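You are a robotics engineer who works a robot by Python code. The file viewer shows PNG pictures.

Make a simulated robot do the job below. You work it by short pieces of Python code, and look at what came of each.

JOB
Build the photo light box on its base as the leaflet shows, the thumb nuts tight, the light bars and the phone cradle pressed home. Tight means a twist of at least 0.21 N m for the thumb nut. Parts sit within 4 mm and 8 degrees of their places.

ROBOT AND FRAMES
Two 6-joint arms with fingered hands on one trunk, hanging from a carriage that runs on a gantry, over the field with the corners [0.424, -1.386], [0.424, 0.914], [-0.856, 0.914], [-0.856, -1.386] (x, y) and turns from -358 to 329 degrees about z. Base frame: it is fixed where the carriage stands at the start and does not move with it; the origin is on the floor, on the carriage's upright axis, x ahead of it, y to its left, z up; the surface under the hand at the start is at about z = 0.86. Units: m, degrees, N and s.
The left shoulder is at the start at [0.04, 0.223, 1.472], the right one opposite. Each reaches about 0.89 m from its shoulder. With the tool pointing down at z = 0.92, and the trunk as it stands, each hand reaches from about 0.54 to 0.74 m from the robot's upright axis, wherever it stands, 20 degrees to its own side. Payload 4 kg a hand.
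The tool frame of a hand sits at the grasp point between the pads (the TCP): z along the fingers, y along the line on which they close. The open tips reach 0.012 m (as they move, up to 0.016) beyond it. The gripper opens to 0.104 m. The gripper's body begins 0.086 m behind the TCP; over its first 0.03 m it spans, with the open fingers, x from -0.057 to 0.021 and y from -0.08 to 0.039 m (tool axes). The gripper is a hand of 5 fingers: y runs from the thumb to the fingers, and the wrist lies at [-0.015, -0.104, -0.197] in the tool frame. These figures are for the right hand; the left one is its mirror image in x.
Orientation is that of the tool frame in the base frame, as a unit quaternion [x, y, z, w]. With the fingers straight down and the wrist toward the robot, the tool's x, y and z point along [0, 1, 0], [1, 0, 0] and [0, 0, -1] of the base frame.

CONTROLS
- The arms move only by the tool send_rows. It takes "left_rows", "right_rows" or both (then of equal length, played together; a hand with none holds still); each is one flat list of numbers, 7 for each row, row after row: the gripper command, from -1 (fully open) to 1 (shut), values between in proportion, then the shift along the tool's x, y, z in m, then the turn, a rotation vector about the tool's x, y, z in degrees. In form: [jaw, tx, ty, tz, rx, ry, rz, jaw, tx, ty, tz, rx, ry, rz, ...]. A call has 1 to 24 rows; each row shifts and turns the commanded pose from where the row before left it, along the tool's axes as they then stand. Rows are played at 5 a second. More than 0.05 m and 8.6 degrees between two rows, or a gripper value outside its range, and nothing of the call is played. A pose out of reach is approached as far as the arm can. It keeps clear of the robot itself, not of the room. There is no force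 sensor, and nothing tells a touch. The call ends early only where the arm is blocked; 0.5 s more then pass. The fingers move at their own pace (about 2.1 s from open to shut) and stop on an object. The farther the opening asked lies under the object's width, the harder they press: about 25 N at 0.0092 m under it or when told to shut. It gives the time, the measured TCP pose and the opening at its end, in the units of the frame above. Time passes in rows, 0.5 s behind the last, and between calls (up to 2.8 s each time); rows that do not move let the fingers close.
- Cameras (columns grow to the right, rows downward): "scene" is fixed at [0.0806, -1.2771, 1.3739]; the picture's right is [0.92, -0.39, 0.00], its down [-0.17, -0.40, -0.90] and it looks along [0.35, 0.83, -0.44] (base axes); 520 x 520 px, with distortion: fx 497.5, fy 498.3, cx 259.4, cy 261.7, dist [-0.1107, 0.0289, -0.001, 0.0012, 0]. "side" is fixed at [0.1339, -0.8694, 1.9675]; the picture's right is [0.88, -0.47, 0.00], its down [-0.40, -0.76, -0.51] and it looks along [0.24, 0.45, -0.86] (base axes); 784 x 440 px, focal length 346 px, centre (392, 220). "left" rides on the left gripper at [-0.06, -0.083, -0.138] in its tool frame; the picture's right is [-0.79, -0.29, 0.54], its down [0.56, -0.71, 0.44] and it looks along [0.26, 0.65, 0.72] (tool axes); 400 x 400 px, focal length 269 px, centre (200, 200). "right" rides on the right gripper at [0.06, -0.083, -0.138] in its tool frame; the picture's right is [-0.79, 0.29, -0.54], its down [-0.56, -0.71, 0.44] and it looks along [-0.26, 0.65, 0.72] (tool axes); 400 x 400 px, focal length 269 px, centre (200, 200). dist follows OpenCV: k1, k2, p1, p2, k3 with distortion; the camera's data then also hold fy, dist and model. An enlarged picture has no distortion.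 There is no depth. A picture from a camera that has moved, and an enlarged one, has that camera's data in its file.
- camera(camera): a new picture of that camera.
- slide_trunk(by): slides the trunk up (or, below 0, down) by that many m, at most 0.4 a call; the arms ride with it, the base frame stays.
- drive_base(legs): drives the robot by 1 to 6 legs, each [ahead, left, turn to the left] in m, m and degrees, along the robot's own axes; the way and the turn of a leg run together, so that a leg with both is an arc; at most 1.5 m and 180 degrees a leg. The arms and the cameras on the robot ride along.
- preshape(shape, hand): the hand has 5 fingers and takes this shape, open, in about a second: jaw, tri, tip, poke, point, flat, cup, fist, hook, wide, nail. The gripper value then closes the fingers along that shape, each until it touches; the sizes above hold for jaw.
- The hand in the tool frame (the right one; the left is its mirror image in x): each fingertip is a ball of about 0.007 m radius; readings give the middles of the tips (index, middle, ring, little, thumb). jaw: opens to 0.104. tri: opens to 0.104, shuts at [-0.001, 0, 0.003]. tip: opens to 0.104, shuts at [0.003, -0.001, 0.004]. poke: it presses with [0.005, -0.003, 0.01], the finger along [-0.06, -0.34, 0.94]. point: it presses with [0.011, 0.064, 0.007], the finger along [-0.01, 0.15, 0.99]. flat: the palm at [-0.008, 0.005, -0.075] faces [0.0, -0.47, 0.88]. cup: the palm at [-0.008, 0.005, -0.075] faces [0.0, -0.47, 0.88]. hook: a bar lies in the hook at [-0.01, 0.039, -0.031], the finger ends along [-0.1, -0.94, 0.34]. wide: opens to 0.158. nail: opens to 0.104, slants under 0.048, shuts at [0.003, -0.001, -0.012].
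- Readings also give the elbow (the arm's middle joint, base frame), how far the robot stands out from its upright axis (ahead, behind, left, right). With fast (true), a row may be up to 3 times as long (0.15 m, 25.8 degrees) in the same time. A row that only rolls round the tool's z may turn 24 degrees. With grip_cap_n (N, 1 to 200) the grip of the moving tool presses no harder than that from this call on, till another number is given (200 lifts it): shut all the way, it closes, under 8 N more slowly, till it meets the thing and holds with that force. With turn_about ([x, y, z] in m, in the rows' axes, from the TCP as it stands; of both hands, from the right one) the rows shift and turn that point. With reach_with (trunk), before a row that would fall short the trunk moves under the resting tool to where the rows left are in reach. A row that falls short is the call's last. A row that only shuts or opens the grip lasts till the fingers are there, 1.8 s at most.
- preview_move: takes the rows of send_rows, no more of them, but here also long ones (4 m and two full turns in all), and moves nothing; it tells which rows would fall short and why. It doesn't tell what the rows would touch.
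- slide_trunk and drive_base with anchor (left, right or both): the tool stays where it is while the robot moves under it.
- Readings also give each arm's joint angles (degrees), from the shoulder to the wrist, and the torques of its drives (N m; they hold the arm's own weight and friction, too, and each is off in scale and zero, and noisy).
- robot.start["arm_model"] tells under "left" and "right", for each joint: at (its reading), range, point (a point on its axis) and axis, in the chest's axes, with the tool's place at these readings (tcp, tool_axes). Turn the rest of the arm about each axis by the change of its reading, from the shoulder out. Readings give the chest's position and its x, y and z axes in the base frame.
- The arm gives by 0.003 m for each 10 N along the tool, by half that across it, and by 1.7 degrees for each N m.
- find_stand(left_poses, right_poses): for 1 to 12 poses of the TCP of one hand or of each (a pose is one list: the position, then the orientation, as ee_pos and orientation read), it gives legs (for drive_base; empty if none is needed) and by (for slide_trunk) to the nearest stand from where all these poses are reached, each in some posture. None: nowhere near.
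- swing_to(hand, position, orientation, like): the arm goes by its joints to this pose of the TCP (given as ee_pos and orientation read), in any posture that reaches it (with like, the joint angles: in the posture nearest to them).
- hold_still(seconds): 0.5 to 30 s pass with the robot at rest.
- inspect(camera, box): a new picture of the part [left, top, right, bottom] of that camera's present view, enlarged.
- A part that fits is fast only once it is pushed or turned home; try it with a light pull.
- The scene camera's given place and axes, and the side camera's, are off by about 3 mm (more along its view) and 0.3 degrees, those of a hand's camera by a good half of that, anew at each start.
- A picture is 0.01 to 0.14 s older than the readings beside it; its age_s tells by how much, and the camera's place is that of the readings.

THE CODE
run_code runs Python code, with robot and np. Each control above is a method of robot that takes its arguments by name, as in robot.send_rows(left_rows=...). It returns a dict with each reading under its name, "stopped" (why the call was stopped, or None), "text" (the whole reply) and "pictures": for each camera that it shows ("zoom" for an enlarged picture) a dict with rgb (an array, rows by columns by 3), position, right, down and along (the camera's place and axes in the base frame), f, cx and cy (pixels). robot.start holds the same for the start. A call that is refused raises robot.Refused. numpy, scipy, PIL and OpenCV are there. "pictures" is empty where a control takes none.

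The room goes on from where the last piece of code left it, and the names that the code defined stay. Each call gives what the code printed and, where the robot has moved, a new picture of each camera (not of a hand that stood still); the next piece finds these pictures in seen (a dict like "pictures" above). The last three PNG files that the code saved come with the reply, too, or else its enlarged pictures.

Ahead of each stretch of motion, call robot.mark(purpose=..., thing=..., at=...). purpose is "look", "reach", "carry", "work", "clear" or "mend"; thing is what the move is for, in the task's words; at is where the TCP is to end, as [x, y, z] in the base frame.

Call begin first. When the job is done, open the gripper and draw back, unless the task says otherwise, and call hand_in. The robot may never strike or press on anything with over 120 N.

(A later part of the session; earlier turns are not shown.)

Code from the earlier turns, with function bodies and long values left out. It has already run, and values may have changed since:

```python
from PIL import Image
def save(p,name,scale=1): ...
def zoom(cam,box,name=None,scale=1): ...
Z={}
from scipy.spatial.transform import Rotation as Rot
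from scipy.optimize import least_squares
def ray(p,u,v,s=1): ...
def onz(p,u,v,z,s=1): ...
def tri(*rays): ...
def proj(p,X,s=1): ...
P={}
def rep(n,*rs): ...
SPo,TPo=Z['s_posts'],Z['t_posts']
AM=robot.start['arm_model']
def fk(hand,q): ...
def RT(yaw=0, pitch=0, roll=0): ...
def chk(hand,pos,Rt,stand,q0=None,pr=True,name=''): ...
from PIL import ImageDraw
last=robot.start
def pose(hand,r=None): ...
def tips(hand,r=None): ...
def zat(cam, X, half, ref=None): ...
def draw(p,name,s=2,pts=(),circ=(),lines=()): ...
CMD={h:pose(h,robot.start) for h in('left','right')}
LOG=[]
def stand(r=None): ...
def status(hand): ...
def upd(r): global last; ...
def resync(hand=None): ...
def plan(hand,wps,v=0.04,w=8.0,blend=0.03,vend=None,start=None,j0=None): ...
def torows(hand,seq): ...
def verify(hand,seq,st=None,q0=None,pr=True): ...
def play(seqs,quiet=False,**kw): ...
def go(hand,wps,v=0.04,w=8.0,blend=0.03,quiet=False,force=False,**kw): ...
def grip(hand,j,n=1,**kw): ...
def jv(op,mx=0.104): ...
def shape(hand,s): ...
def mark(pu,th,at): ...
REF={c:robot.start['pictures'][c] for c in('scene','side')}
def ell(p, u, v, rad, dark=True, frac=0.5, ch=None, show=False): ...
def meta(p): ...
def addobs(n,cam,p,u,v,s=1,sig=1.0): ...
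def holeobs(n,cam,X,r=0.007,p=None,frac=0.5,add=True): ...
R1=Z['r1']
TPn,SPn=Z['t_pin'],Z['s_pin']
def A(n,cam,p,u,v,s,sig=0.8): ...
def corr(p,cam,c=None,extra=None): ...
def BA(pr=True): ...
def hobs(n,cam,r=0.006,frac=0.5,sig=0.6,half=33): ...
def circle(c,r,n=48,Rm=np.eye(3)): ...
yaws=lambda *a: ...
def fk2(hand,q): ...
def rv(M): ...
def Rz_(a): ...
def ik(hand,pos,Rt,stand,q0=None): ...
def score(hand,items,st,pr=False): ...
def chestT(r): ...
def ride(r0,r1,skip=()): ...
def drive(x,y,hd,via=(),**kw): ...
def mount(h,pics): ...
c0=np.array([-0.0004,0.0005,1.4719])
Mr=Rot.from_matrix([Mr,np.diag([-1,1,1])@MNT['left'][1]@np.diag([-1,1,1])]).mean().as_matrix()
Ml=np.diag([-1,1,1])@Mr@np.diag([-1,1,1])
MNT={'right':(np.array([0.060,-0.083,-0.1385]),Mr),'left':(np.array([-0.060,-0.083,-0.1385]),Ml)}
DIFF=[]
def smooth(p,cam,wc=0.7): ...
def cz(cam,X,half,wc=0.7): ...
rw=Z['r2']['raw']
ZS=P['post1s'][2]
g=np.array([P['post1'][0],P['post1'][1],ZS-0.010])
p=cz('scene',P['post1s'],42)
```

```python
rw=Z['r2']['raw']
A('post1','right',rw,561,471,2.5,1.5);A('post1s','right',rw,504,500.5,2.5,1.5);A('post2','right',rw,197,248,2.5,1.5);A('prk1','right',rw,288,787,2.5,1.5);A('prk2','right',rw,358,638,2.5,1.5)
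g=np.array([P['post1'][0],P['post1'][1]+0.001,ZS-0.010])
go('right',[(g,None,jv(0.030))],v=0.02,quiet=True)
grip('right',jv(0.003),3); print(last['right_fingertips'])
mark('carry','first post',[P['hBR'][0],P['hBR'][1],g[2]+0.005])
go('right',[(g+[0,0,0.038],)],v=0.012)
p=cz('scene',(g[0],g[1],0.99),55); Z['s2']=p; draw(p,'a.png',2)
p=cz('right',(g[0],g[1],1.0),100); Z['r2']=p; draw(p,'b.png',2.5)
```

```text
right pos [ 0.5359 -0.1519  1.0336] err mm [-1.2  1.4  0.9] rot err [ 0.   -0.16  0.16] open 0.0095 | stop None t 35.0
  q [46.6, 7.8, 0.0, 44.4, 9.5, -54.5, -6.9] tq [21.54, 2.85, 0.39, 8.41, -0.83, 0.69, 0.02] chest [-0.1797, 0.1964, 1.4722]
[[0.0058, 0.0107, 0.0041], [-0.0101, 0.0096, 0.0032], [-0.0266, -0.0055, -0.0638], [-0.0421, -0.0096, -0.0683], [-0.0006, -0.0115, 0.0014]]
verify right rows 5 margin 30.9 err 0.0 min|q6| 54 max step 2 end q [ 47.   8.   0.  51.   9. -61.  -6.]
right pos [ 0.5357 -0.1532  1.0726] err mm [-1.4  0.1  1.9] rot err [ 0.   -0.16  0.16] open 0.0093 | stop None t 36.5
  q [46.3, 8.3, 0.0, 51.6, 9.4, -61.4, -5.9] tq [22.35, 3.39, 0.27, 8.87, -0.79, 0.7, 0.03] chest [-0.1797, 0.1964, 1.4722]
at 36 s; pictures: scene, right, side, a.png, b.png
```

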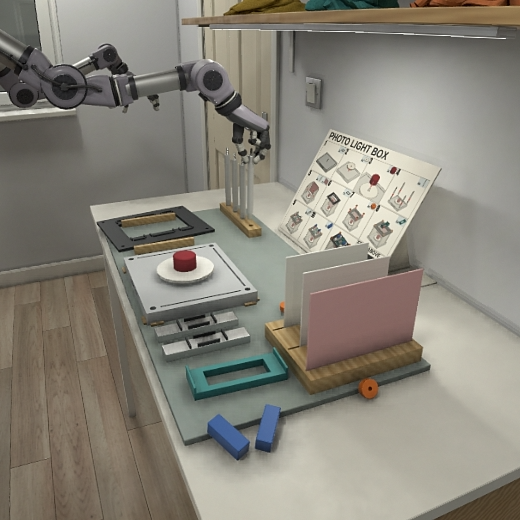

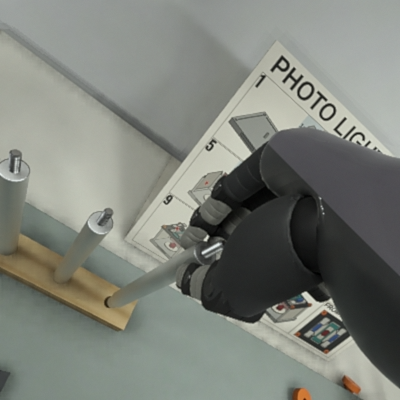

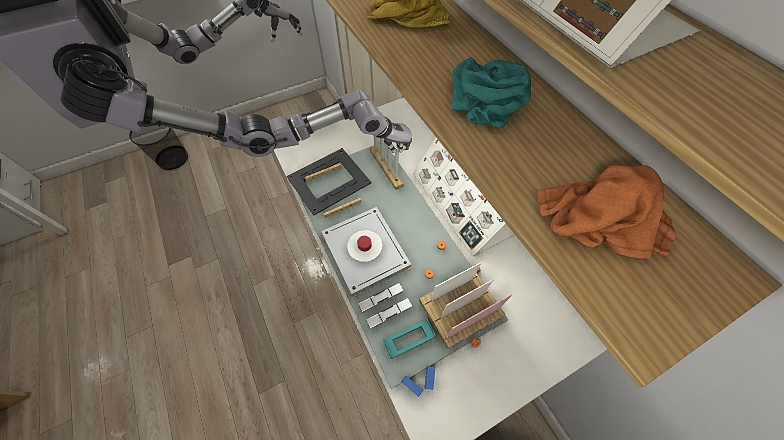

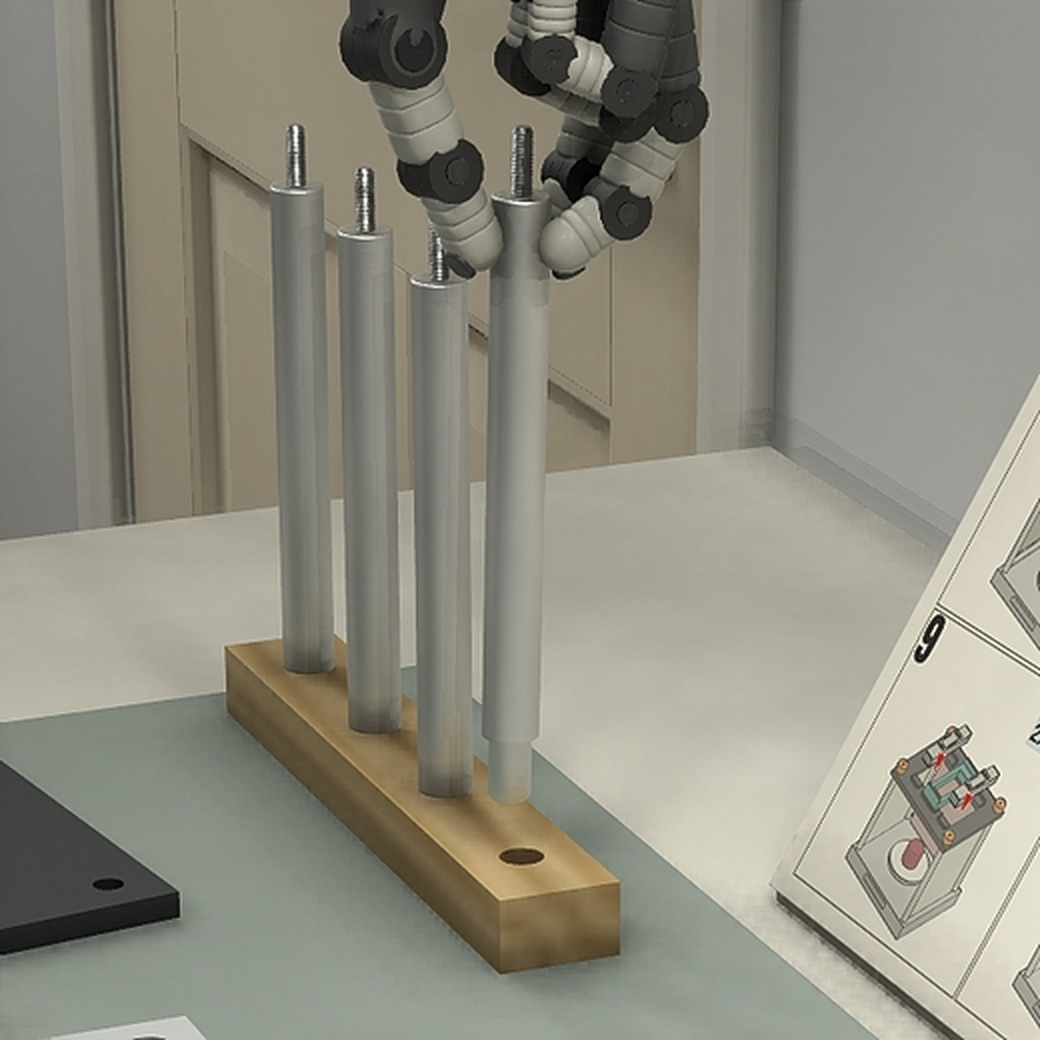

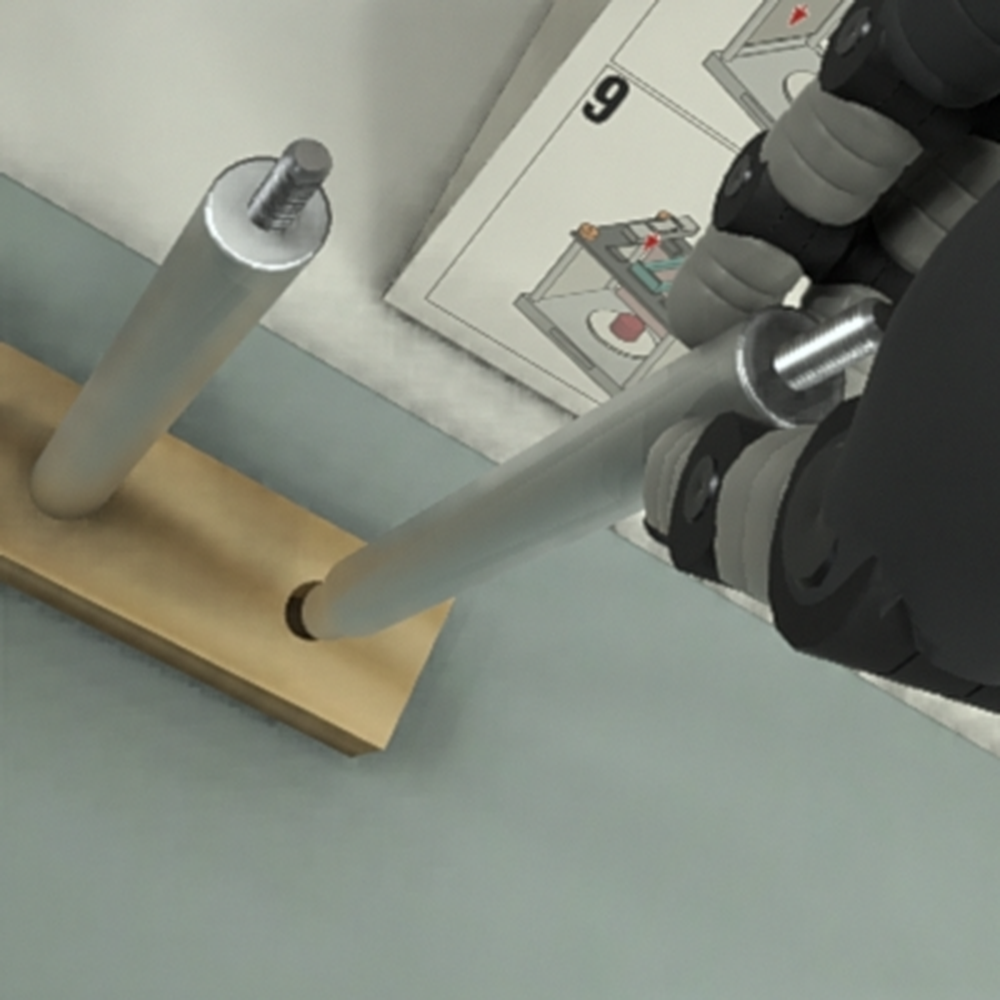

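```python
from scipy.ndimage import map_coordinates, gaussian_filter
def projN(p,X):
    d=np.asarray(X)-p['position']; z=d@p['along']
    return np.stack([p['cx']+p['f']*(d@p['right'])/z,p['cy']+p['f']*(d@p['down'])/z],-1)
def edgefit(pics,model,x0,sig,search=(0.004,0.002,0.0012),name=None,thr=2.0):
    """model(x,p)->(points Nx3,tangents Nx3); pics undistorted, corrected; search in m"""
    x=np.array(x0,float); x0=x.copy(); sig=np.array(sig,float)
    G=[np.stack([gaussian_filter(np.log(p['rgb'][...,c].astype(float)+12)*100,1.0) for c in range(3)]) for p in pics]
    for sr in search:
        data=[]
        for p,g in zip(pics,G):
            X,Tn=model(x,p)
            if len(X)==0: data.append(None); continue
            a=projN(p,X); t=projN(p,X+Tn*1e-3)-a; t/=np.linalg.norm(t,axis=1)[:,None]; n=np.stack([-t[:,1],t[:,0]],1)
            sc=p['f']/((X-p['position'])@p['along']); s=np.linspace(-1,1,41)[None,:]*(sr*sc)[:,None]
            def smp(o):
                v=0
                for k in(-3,-1.5,0,1.5,3):
                    q=a[:,None,:]+n[:,None,:]*(s+o)[...,None]+t[:,None,:]*k
                    v=v+np.stack([map_coordinates(g[c],[q[...,1]-.5,q[...,0]-.5],order=1,mode='nearest') for c in range(3)])/5
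                return v
            gr=np.linalg.norm(smp(1)-smp(-1),axis=0)/np.sqrt(3)
            sco=gr*np.exp(-.5*(np.linspace(-1,1,41)/0.9)**2); i=sco.argmax(1); ii=np.clip(i,1,39); k=np.arange(len(X))
            y0,y1,y2=gr[k,ii-1],gr[k,ii],gr[k,ii+1]; dd=np.clip(.5*(y0-y2)/np.minimum(y0-2*y1+y2,-1e-6),-1,1)
            so=s[k,ii]+dd*(s[:,1]-s[:,0]); H,W=p['rgb'].shape[:2]
            ok=(y1>thr)&(i>0)&(i<40)&(a[:,0]>3)&(a[:,0]<W-3)&(a[:,1]>3)&(a[:,1]<H-3)
            data.append((a+n*so[:,None],n,ok,sc))
        def res(x):
            r=[(x-x0)/sig]
            for p,d in zip(pics,data):
                if d is None: continue
                e,n,ok,sc=d; r.append((((projN(p,model(x,p)[0])-e)*n).sum(1)/sc/0.00025)[ok])
            return np.concatenate(r)
        s_=least_squares(res,x,loss='cauchy',f_scale=max(1,sr/0.0012),x_scale=sig); x=s_.x
    ims=[]
    for p,d in zip(pics,data):
        if d is None: continue
        e,n,ok,sc=d; a=projN(p,model(x,p)[0]); r=((a-e)*n).sum(1)/sc*1e3
        print('  edges',ok.sum(),'/',len(ok),'inl',(abs(r[ok])<.4).sum(),'med mm',np.round(np.median(abs(r[ok])),2) if ok.any() else None)
        if name:
            K=2; im=Image.fromarray(p['rgb']).resize((p['rgb'].shape[1]*K,p['rgb'].shape[0]*K),Image.LANCZOS); dr=ImageDraw.Draw(im)
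            for (u,v),o,rr in zip(a*K,ok,r): dr.ellipse([u-1.2,v-1.2,u+1.2,v+1.2],fill=(0,255,0) if o and abs(rr)<.4 else (255,0,0))
            lo=np.maximum(a.min(0)*K-70,0); hi=np.minimum(a.max(0)*K+70,im.size); ims.append(im.crop((int(lo[0]),int(lo[1]),int(hi[0]),int(hi[1]))))
    if name: montage(ims,name)
    return x
def montage(ims,name,maxw=1800):
    W=sum(i.width for i in ims);H=max(i.height for i in ims); m=Image.new('RGB',(W,H)); x=0
    for i in ims: m.paste(i,(x,0)); x+=i.width
    if W>maxw: m=m.resize((maxw,int(H*maxw/W)),Image.LANCZOS)
    m.save(name)
def cyl_sil(p,a,b,r,n=14):
    ax=(b-a)/np.linalg.norm(b-a); C=a+(b-a)*np.linspace(0,1,n)[:,None]
    v=p['position']-C; v-=np.outer(v@ax,ax); D=np.linalg.norm(v,axis=1)[:,None]; v/=D; s=np.cross(ax,v); ca=r/D; sa=np.sqrt(1-ca**2)
    return np.vstack([C+r*(v*ca+s*sa),C+r*(v*ca-s*sa)]),np.tile(ax,(2*n,1))
def arc(p,c,ax,r,a0=-70,a1=70,n=9):
    v=p['position']-c; v-=ax*(v@ax); v/=np.linalg.norm(v); s=np.cross(ax,v); t=np.radians(np.linspace(a0,a1,n))[:,None]
    return c+r*(v*np.cos(t)+s*np.sin(t)),-v*np.sin(t)+s*np.cos(t)
def cat(*L): return np.vstack([l[0] for l in L]),np.vstack([l[1] for l in L])
def post_model(x,p):
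    # x: lower shoulder centre (3), top xy (2)
    a=x[:3]; b=np.array([x[3],x[4],x[2]+0.150]); ax=(b-a)/np.linalg.norm(b-a); near=np.linalg.norm(p['position']-b)<0.4
    L=[cyl_sil(p,a+ax*0.004,a+ax*0.118,0.008,20),arc(p,a,ax,0.008)]
    if not near and p['along'][2]>-0.6: L.append(cyl_sil(p,a-ax*0.016,a-ax*0.006,0.00575,4))
    return cat(*L)
def measure_post(off=(0,0,0,0),name='a.png'):
    c=CMD['right'][0]; mid=c+[0,0,-0.085]
    pics=[cz('scene',mid,58),cz('side',mid,33),cz('right',c+[0,0,-0.06],85)]
    x0=np.r_[c[0]+off[0],c[1]+off[1],c[2]-0.140,c[0]+off[2],c[1]+off[3]]
    x=edgefit(pics,post_model,x0,[.01,.01,.004,.003,.003],search=(0.005,0.003,0.0015,0.001),name=name)
    a=x[:3]; b=np.array([x[3],x[4],x[2]+0.150]); ax=(b-a)/np.linalg.norm(b-a); tip=a-ax*0.02
    print('tip',tip,'top',b,'tilt deg',np.degrees(ax[:2])); return tip,ax,pics
h=P['hBR']
go('right',[((h[0]+0.03,h[1]+0.07,1.078),RT(-16)),((h[0],h[1],1.0655),RT(-20))],v=0.04)
tip,ax,pics=measure_post((-0.003,0,0,0))
print(tip-h)
```

```text
verify right rows 10 margin 33.0 err 0.0 min|q6| 55 max step 6 end q [ 40.  40.   0.  44.  35. -55.  -9.]
right pos [ 0.3967 -0.4783  1.0684] err mm [-0.5 -1.2  2.9] rot err [0.03 0.16 0.05] open 0.0092 | stop None t 39.6
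  q [39.3, 39.9, 0.0, 45.3, 34.8, -55.3, -8.3] tq [17.08, 11.62, 0.19, 7.22, -0.89, 0.7, 0.0] chest [-0.1796, 0.1964, 1.4722]
  edges 56 / 57 inl 55 med mm 0.11
  edges 41 / 49 inl 27 med mm 0.35
  edges 49 / 49 inl 43 med mm 0.14
tip [ 0.3947 -0.476   0.9063] top [ 0.3973 -0.4805  1.0763] tilt deg [ 0.8829 -1.5162]
[-0.0025  0.0011  0.009 ]
at 40 s; pictures: scene, right, side, a.png
```

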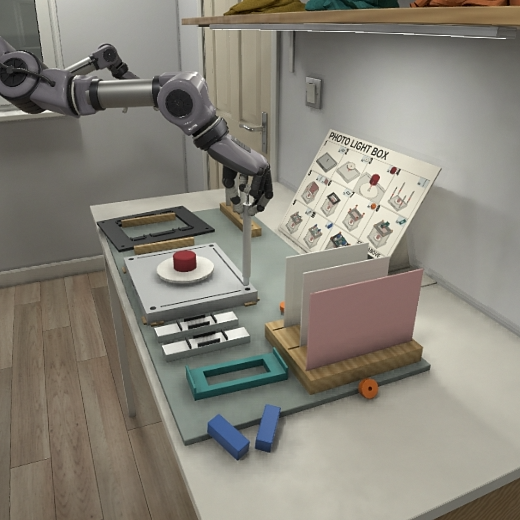

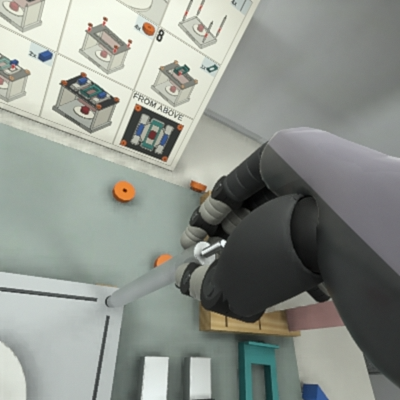

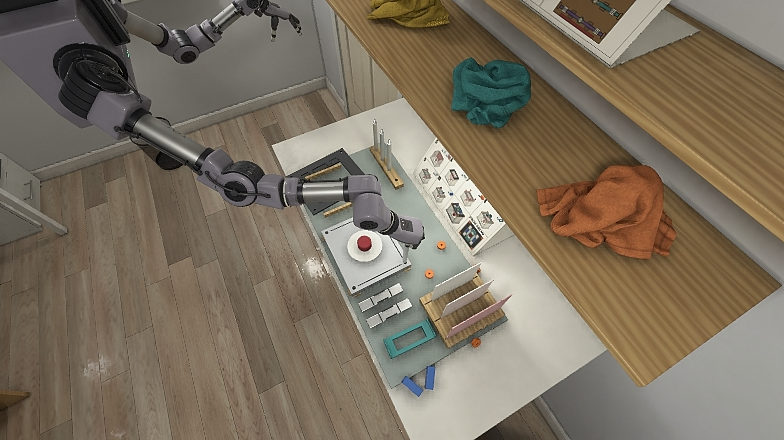

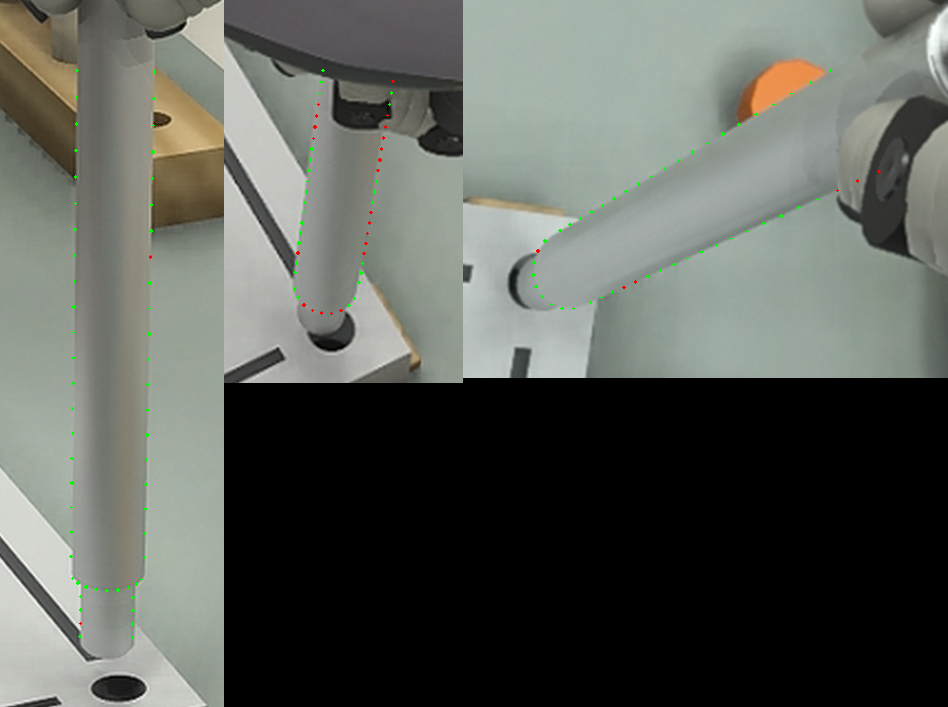

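```python
def seg(a,b,n=10,m=0.05):
    a=np.array(a,float);b=np.array(b,float); t=np.linspace(m,1-m,n)[:,None]; return a+(b-a)*t,np.tile((b-a)/np.linalg.norm(b-a),(n,1))
def circ(c,r,n=16):
    t=np.linspace(0,2*np.pi,n,endpoint=False); return np.array(c)+r*np.stack([np.cos(t),np.sin(t),0*t],1),np.stack([-np.sin(t),np.cos(t),0*t],1)
def rect(cx,cy,hx,hy,z=0,nx=10,ny=10,m=0.05):
    return cat(seg((cx-hx,cy-hy,z),(cx+hx,cy-hy,z),nx,m),seg((cx-hx,cy+hy,z),(cx+hx,cy+hy,z),nx,m),seg((cx-hx,cy-hy,z),(cx-hx,cy+hy,z),ny,m),seg((cx+hx,cy-hy,z),(cx+hx,cy+hy,z),ny,m))
def xf(L,c,Rm): return L[0]@Rm.T+c,L[1]@Rm.T
def base_local(d):
    hx,hy,ox,oy,hr,sl,bl,sw,sy,bx=d
    L=[rect(0,0,ox,oy,0,24,24,.02),rect(0,sy,sl,sw,0,20,2,.2 if 0 else .02),rect(0,-sy,sl,sw,0,20,2,.02),rect(bx,0,sw,bl,0,2,20,.02)]
    L+=[circ((a*hx,b*hy,0),hr) for a in(-1,1) for b in(-1,1)]
    return cat(*L)
def base_model(x,p): return xf(base_local(x[4:]),x[:3],Rz_(x[3]))
pics_b=[cz('scene',(0.25,-0.43,0.897),43),cz('scene',(0.36,-0.43,0.897),43),cz('scene',(0.24,-0.27,0.897),43),cz('scene',(0.35,-0.27,0.897),43),cz('side',(0.30,-0.40,0.897),36),corr(TPn,'side'),corr(SPn,'scene')]
xb=edgefit(pics_b,base_model,[0.3024,-0.3623,0.8973,0,0.095,0.115,0.11,0.13,0.0063,0.081,0.101,0.002,0.115,0.095],[.003,.003,.002,1]+[.002]*10,search=(0.002,0.0012,0.0008),name='a.png')
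print(xb); print(DIFF[-6:])
```

```text
edges 130 / 292 inl 130 med mm 0.05
  edges 173 / 292 inl 172 med mm 0.04
  edges 93 / 292 inl 93 med mm 0.06
  edges 123 / 292 inl 123 med mm 0.05
  edges 205 / 292 inl 201 med mm 0.04
  edges 191 / 292 inl 191 med mm 0.05
  edges 149 / 292 inl 149 med mm 0.04
[ 0.3024 -0.3622  0.8973 -0.0277  0.0948  0.1147  0.1098  0.1297  0.0059  0.0806  0.1005  0.0019  0.1147  0.0948]
[('right', 29.0, array([-0.0001,  0.0005,  0.0018]), array([-0.0025,  0.0478, -0.0466])), ('right', 29.0, array([-0.0001,  0.0005,  0.0018]), array([-0.0025,  0.0478, -0.0466])), ('right', 29.0, array([-0.0001,  0.0005,  0.0018]), array([-0.0025,  0.0478, -0.0466])), ('right', 31.6, array([-0.0021,  0.0001,  0.0039]), array([ 0.0313, -0.011 , -0.0679])), ('right', 36.5, array([-0.0014, -0.0014,  0.0008]), array([-0.0088,  0.073 , -0.0563])), ('right', 39.6, array([-0.0007, -0.0016,  0.0039]), array([ 0.0187, -0.0575, -0.0349]))]
at 40 s; pictures: a.png
```

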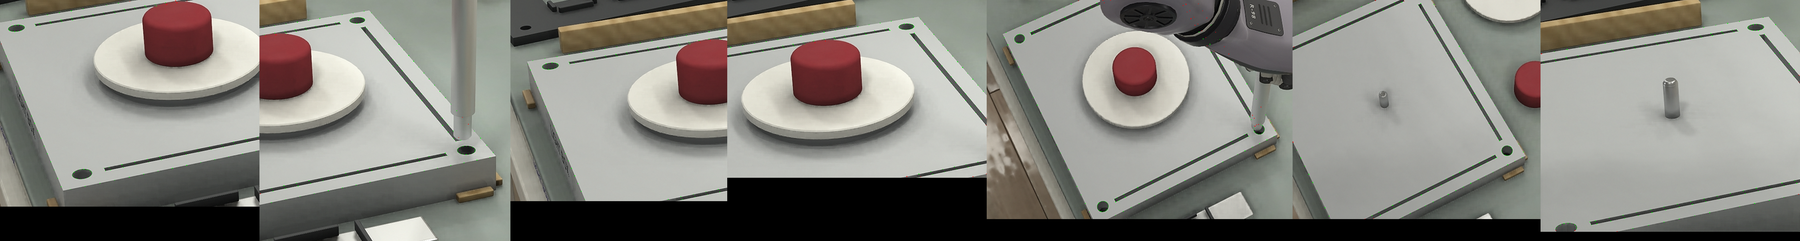

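```python
B0=xb[:3].copy(); BL=xf(base_local(xb[4:]),B0,Rz_(xb[3]))
HOLE={n:B0+Rz_(xb[3])@np.array([a*xb[4],b*xb[5],0]) for n,a,b in(('hBR',1,-1),('hFR',-1,-1),('hBL',1,1),('hFL',-1,1))}
def resect(p,L=None,name=None,sig=0.0015,search=(0.004,0.002,0.001)):
    L=L or BL
    front=(L[0]-p['position'])@p['along']>0.05; L=(L[0][front],L[1][front])
    x=edgefit([p],lambda x,p:(L[0]+x,L[1]),np.zeros(3),[sig]*3,search=search,name=name)
    q=dict(p); q['position']=p['position']-x; print('  resect shift mm',np.round(-x*1e3,2)); return q
def full(cam,wc=0.5):
    p=smooth(robot.camera(camera=cam)['pictures'][cam],cam,wc); q=corr(p,cam); q['raw']=meta(p); return q
def measure_post(off=(0,0,0,0),name='a.png',rs=True):
    c=CMD['right'][0]; mid=c+[0,0,-0.085]
    pics=[cz('scene',mid,58),cz('side',mid,33),cz('right',c+[0,0,-0.06],85,0.5)]
    if rs:
        f=cz('right',c+[0,0,-0.165],90,0.5); f2=resect(f,name='b.png'); pics[2]['position']=f2['position']
    x0=np.r_[c[0]+off[0],c[1]+off[1],c[2]-0.139,c[0]+off[2],c[1]+off[3]]
    x=edgefit(pics,post_model,x0,[.01,.01,.004,.003,.003],search=(0.005,0.003,0.0015,0.001),name=name)
    a=x[:3]; b=np.array([x[3],x[4],x[2]+0.150]); ax=(b-a)/np.linalg.norm(b-a); tip=a-ax*0.02
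    print('tip',tip,'top',b,'tilt deg',np.degrees(ax[:2])); return tip,ax,pics
h=HOLE['hBR']
tip,ax,pics=measure_post((-0.003,0,0,-0.002)); print(tip-h)
```

```text
edges 62 / 292 inl 60 med mm 0.08
  resect shift mm [ 0.22  0.66 -0.65]
  edges 56 / 57 inl 54 med mm 0.1
  edges 40 / 49 inl 27 med mm 0.33
  edges 47 / 49 inl 43 med mm 0.13
tip [ 0.3947 -0.4757  0.9062] top [ 0.3974 -0.4802  1.0762] tilt deg [ 0.904  -1.5299]
[-0.0024  0.0012  0.0089]
at 40 s; pictures: b.png, a.png
```

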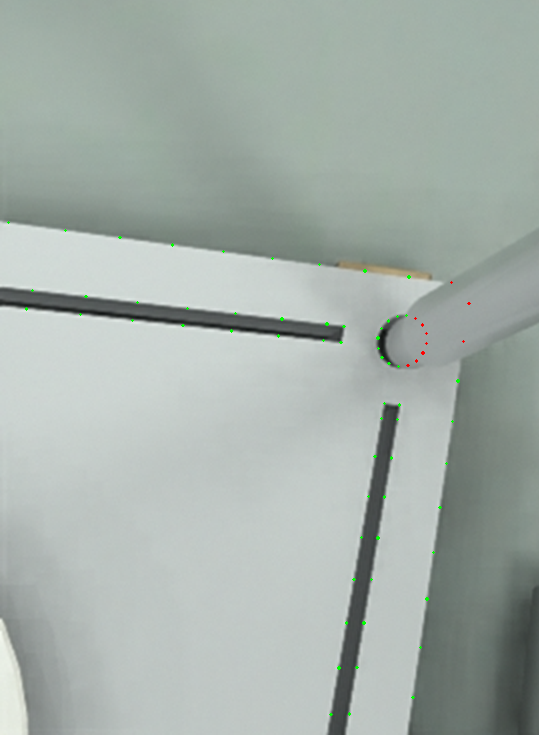

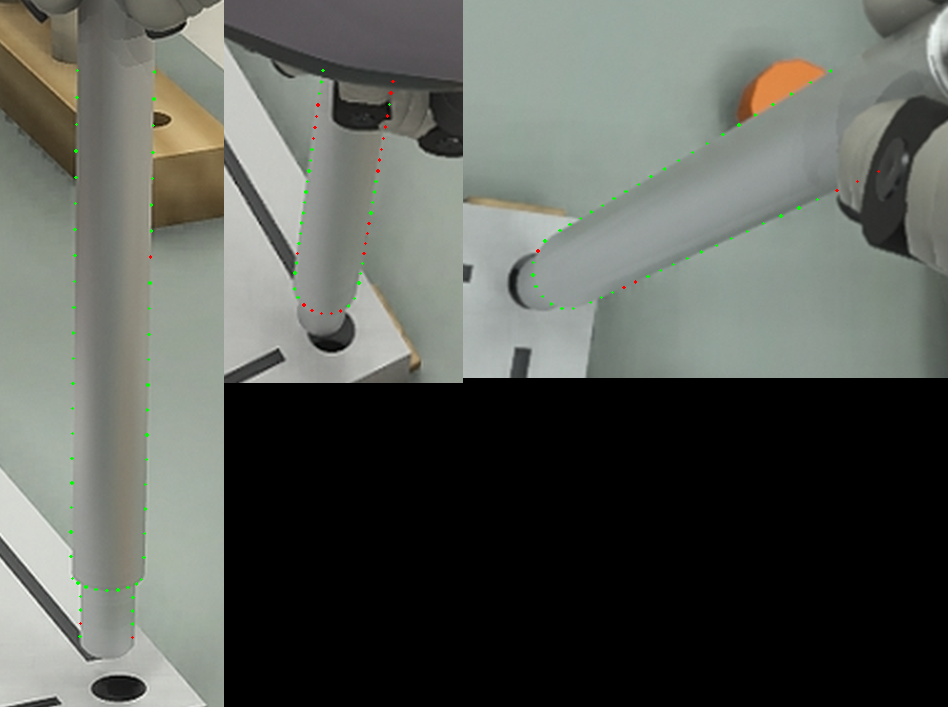

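```python
def moved(hand,pt,D,to):
    # pose of the TCP after turning by D about pt and bringing pt to 'to'
    p,Rm=CMD[hand]; return np.array(to)+D@(p-pt),D@Rm
def upright(ax):
    v=np.cross(ax,[0,0,1.]); return Rot.from_rotvec(v/np.linalg.norm(v)*np.arcsin(np.linalg.norm(v))).as_matrix()
p1,R1_=moved('right',tip,upright(ax),h+[0,0,0.002])
go('right',[(p1,R1_)],v=0.004)
tip,ax,pics=measure_post((0,-0.002,0,-0.002)); print(tip-h)
```

```text
verify right rows 3 margin 43.2 err 0.0 min|q6| 53 max step 1 end q [ 37.  39.   0.  47.  34. -53.  -7.]
right pos [ 0.3982 -0.4742  1.0607] err mm [ 1.1 -0.1  2.1] rot err [-0.17  0.13  0.05] open 0.0092 | stop None t 40.6
  q [36.6, 39.5, 0.0, 47.8, 33.6, -53.2, -6.6] tq [16.86, 11.98, 0.13, 7.03, -0.86, 0.81, -0.02] chest [-0.1797, 0.1965, 1.4722]
  edges 64 / 292 inl 62 med mm 0.08
  resect shift mm [-0.2   0.13 -0.71]
  edges 55 / 57 inl 52 med mm 0.13
  edges 43 / 49 inl 37 med mm 0.2
  edges 48 / 49 inl 45 med mm 0.09
tip [ 0.3979 -0.4768  0.8985] top [ 0.3978 -0.4766  1.0685] tilt deg [-0.0228  0.0694]
[0.0007 0.0001 0.0012]
at 41 s; pictures: scene, right, side, b.png, a.png
```

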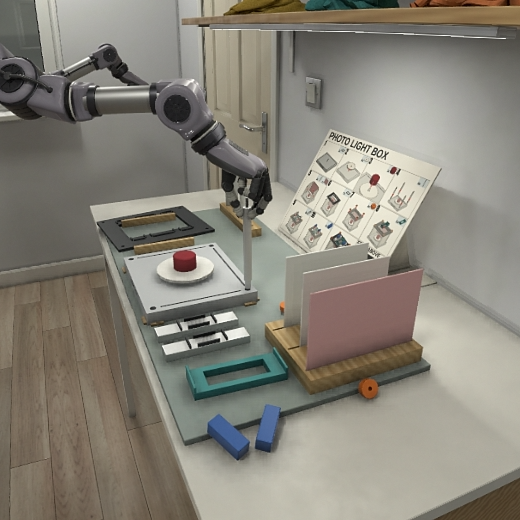

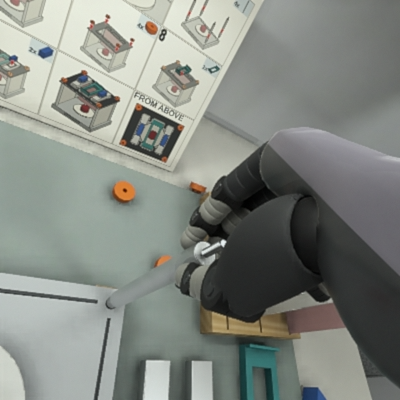

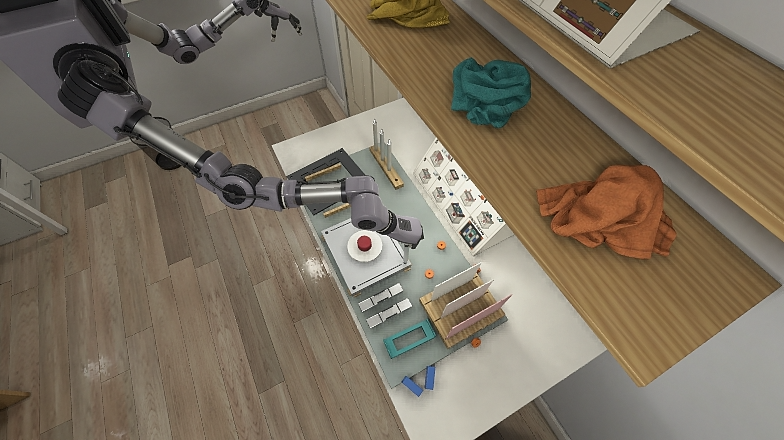

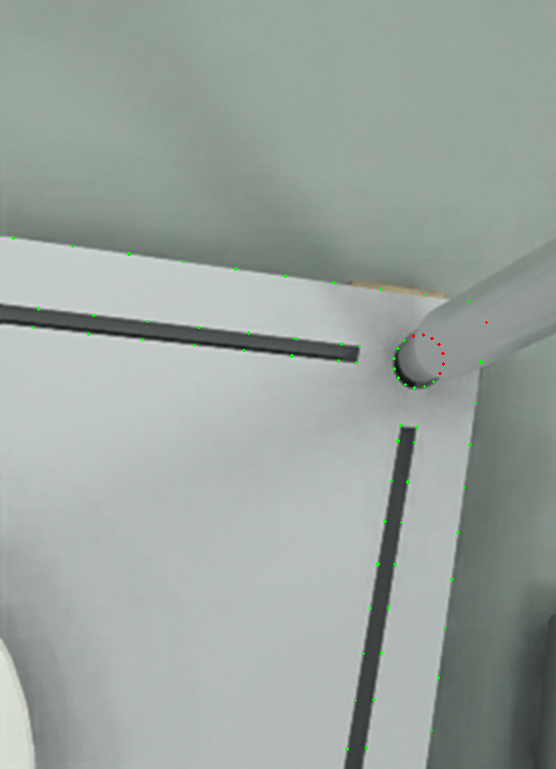

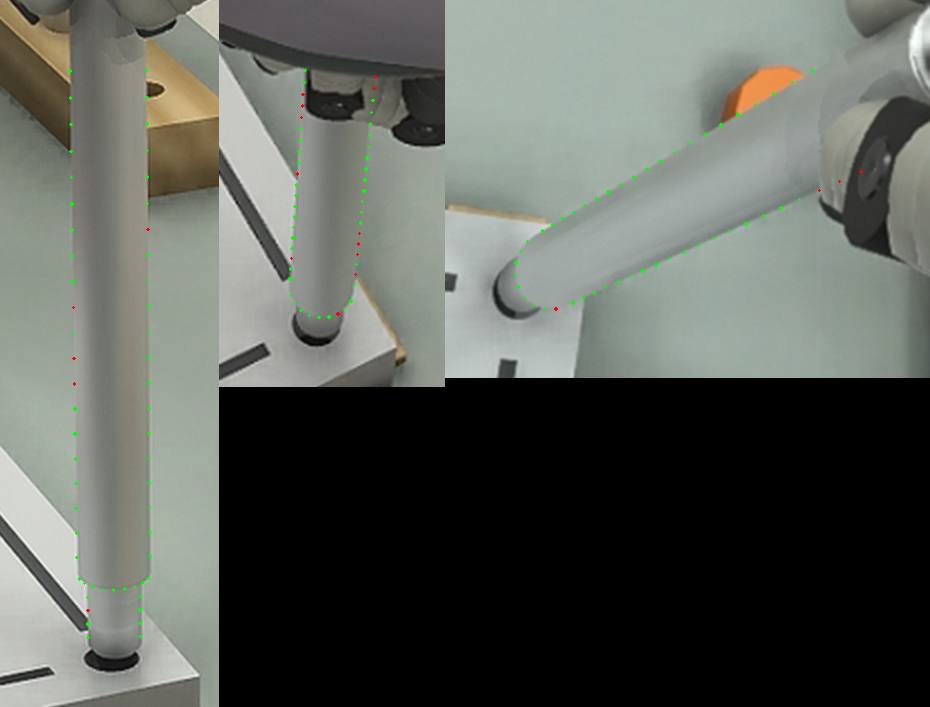

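```python
def insert_post(tip,h,extra=0.001):
    c=CMD['right'][0]+np.r_[(h-tip)[:2]*0.8,0]; dz=tip[2]+0.02-h[2]+extra
    go('right',[(c+[0,0,-0.002],),(c+[0,0,-dz],)],v=0.005,blend=0.001)
insert_post(tip,h)
tip,ax,pics=measure_post((0,-0.002,0,-0.002)); print(tip-h)
```

```text
verify right rows 6 margin 39.7 err 0.0 min|q6| 49 max step 1 end q [ 38.  38.   0.  42.  34. -49. -10.]
right pos [ 0.3966 -0.4746  1.0397] err mm [ 0.1 -0.4  3.2] rot err [-0.17  0.13  0.05] open 0.0092 | stop None t 42.0
  q [38.4, 38.1, 0.0, 42.2, 33.7, -49.6, -9.5] tq [16.76, 11.64, 0.24, 7.46, -0.84, 0.84, 0.04] chest [-0.1797, 0.1965, 1.4722]
  edges 62 / 288 inl 58 med mm 0.08
  resect shift mm [ 0.5  -0.29 -0.53]
  edges 52 / 57 inl 48 med mm 0.08
  edges 43 / 49 inl 36 med mm 0.14
  edges 48 / 49 inl 43 med mm 0.09
tip [ 0.3972 -0.4772  0.8775] top [ 0.3981 -0.4771  1.0475] tilt deg [0.2946 0.0508]
[ 0.0001 -0.0003 -0.0198]
at 42 s; pictures: scene, right, side, b.png, a.png
```

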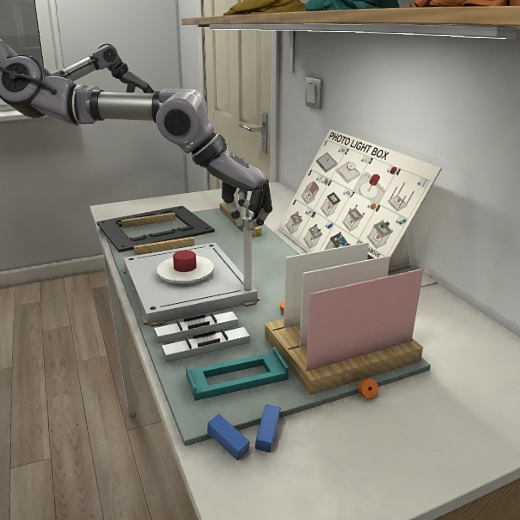

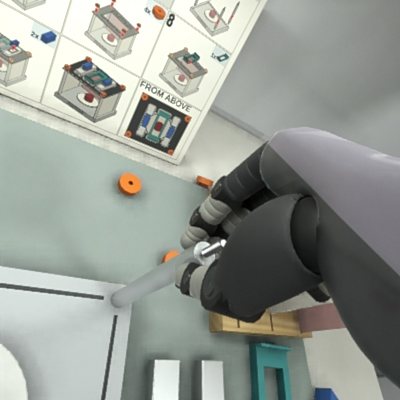

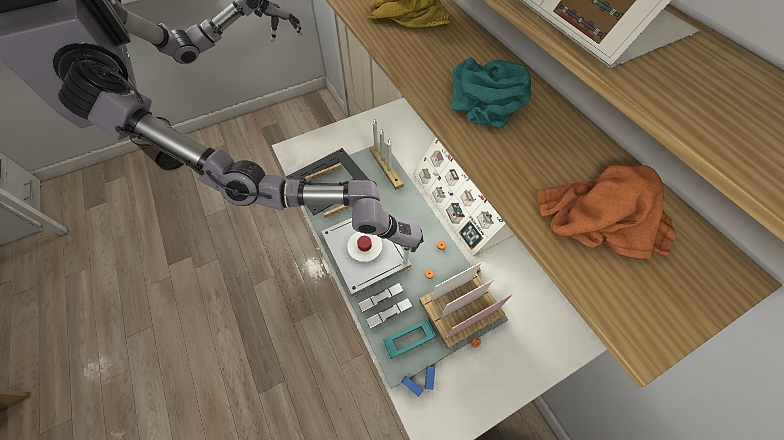

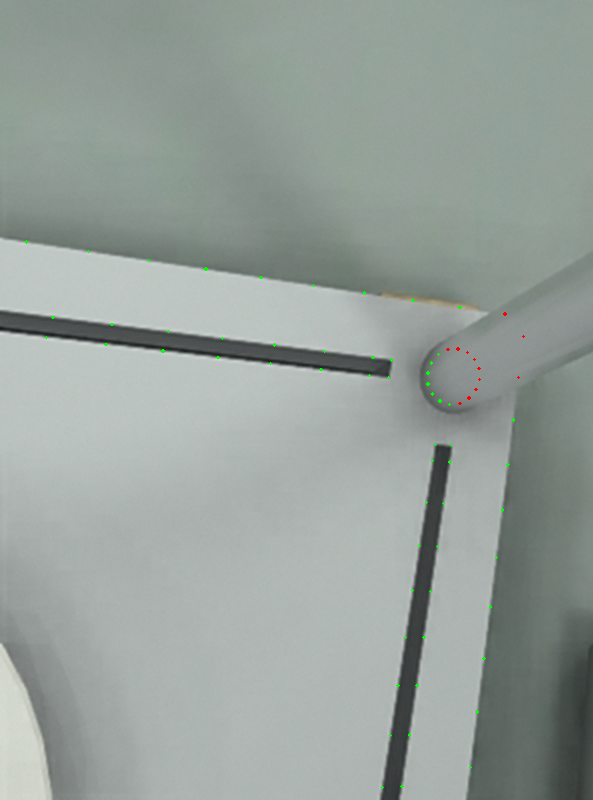

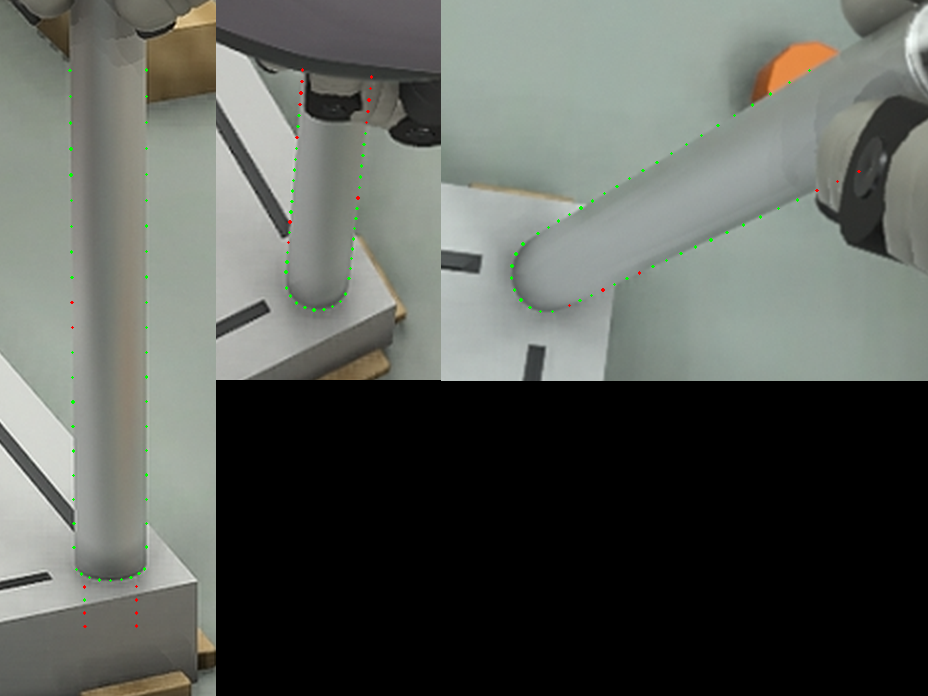

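```python
def release_post(name):
    c=CMD['right'][0]; mark('clear',name,c+[0,0,0.05]); grip('right',jv(0.032),2,quiet=True); return c
def fetch_post(n,c,yaw,name,via=()):
    g=np.array([P[n][0]+0.0005,P[n][1]+0.0012,ZS-0.011]); mark('reach',name,g)
    go('right',[(c+[0,0,0.058],None,jv(0.036),0.02),*via,(g+[0,0,0.062],RT(yaw),jv(0.036),0.045),(g,None,jv(0.030),0.018)],blend=0.022)
    grip('right',jv(0.003),3,quiet=True); print(last['right_fingertips']); return g
BA(['post2','post3','post4'])
for y in(0,10,20): chk('right',(0.2076,-0.477,1.065),RT(y),stand())
c=release_post('first post')
g=fetch_post('post2',c,0,'second post')
h=HOLE['hFR']; mark('carry','second post',[h[0],h[1],1.037])
go('right',[(g+[0,0,0.045],None,None,0.012),((0.38,-0.27,1.12),RT(0)),((0.25,-0.43,1.12),RT(8)),((h[0],h[1],1.064),RT(10),None,0.025)],blend=0.025)
tip,ax,pics=measure_post((-0.002,0,0,-0.002)); print(tip-h)
```

```text
scene [-1.8  1.1 -3.3] [ 0.19  0.13 -0.07]
side [ 0.5 -0.9 -3.7] [-0.15  0.12 -0.1 ]
right [-0.2 -0.4  1.7] [-0.    0.01 -0.05]
left [ 0. -0. -0.] [-0. -0.  0.]
big res []
post2 [ 0.5375 -0.0965  1.0601] [2.  1.7 2.1]
post3 [ 0.5372 -0.0394  1.0602] [2.1 2.2 2.1]
post4 [0.5372 0.0184 1.0601] [2.1 2.3 2.1]
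          r e=0.088 mg=  -4 [-50 103  75 168 -16 -65] elbow [-0.06 -0.36  1.5 ] wr [ 0.1  -0.49  1.26]
          r e=0.000 mg=  37 [-29  86  79 120 -29 -44] elbow [-0.12 -0.37  1.44] wr [ 0.11 -0.51  1.26]
          r e=0.000 mg=  50 [-15  78  73 114 -45 -54] elbow [-0.13 -0.36  1.39] wr [ 0.11 -0.53  1.26]
verify right rows 16 margin 25.2 err 0.0 min|q6| 51 max step 6 end q [ 45.   2.   0.  47.   3. -55.  -2.]
right pos [ 0.5382 -0.0979  1.0354] err mm [ 0.2 -2.6  3.7] rot err [-0.24 -0.08 -0.16] open 0.0292 | stop None t 47.3
  q [44.7, 2.3, 0.0, 47.9, 2.3, -55.5, -1.5] tq [21.18, 1.01, 0.19, 8.29, -0.95, 0.65, 0.06] chest [-0.1797, 0.1964, 1.4722]
[[0.0067, 0.0166, 0.0048], [-0.0103, 0.0037, 0.0021], [-0.0266, -0.0062, -0.0639], [-0.0416, -0.009, -0.0687], [-0.0011, -0.0078, 0.002]]
verify right rows 19 margin 7.8 err 0.434 min|q6| 18 max step 65 end q [-28.  85.   0.  79. 120. -30. -43.]
Traceback (most recent call last):
  File "code36", line 13, in <module>
    go('right',[(g+[0,0,0.045],None,None,0.012),((0.38,-0.27,1.12),RT(0)),((0.25,-0.43,1.12),RT(8)),((h[0],h[1],1.064),RT(10),None,0.025)],blend=0.025)
    ~~^^^^^^^^^^^^^^^^^^^^^^^^^^^^^^^^^^^^^^^^^^^^^^^^^^^^^^^^^^^^^^^^^^^^^^^^^^^^^^^^^^^^^^^^^^^^^^^^^^^^^^^^^^^^^^^^^^^^^^^^^^^^^^^^^^^^^^^^^^^^^^^^^
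  File "code12", line 65, in go
    if not ok and not force: raise RuntimeError('unreachable')
                             ^^^^^^^^^^^^^^^^^^^^^^^^^^^^^^^^^
RuntimeError: unreachable
at 49 s; pictures: scene, right, side
```

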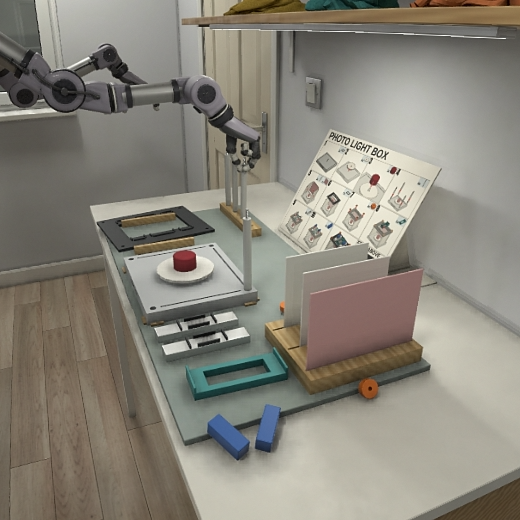

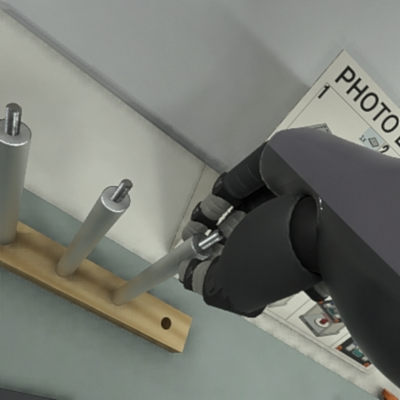

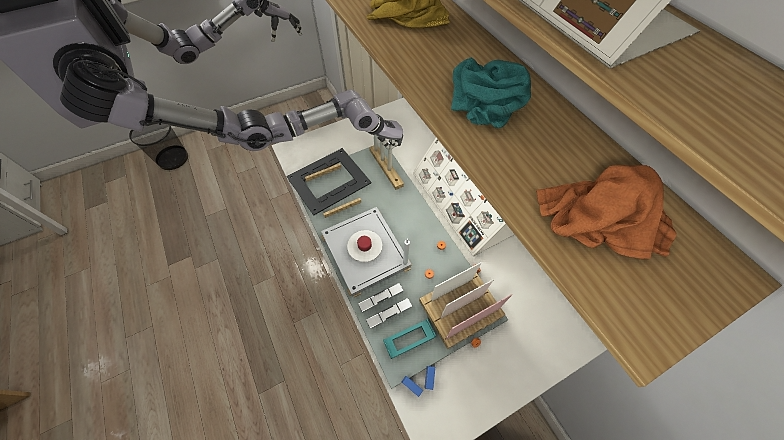

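```python
p=cz('scene',g,42); im1=draw(p,None,1.6,circ=[(t,.007) for t in tips('right')])
p=cz('right',g,60); im2=draw(p,None,2,circ=[(t,.007) for t in tips('right')]); montage([im1,im2],'a.png')
tip,ax,pics=measure_post((0,0,0,0),name='b.png',rs=False); print(CMD['right'][0], pose('right')[0]); print(last['right_fingertips'],last['right_opening'])
for yw in(10,20,30):
    seq=plan('right',[(g+[0,0,0.042],None,None,0.012),((0.33,-0.17,1.075),RT(yw/2)),((0.215,-0.29,1.072),RT(yw)),((h[0],h[1],1.064),RT(yw),None,0.025)],blend=0.025); verify('right',seq)
```

```text
edges 56 / 57 inl 47 med mm 0.2
  edges 49 / 49 inl 44 med mm 0.14
  edges 48 / 49 inl 42 med mm 0.11
tip [ 0.5377 -0.0966  0.8717] top [ 0.5437 -0.0945  1.0417] tilt deg [2.0261 0.7083]
[ 0.538  -0.0953  1.0317] [ 0.5382 -0.0978  1.0354]
[[0.0067, 0.0166, 0.0048], [-0.0103, 0.0037, 0.0021], [-0.0266, -0.0062, -0.0639], [-0.0416, -0.009, -0.0687], [-0.0011, -0.0078, 0.002]] 0.0073
verify right rows 22 margin -37.5 err 1.235 min|q6| 14 max step 83 end q [-63. 111.   0.  62. 202. -32. -96.]
verify right rows 22 margin -12.1 err 0.799 min|q6| 17 max step 83 end q [-15.  77.   0.  73. 114. -45. -54.]
verify right rows 22 margin -12.6 err 0.546 min|q6| 11 max step 105 end q [ -4.  72.   0.  66. 108. -59. -65.]
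at 49 s; pictures: a.png, b.png
```

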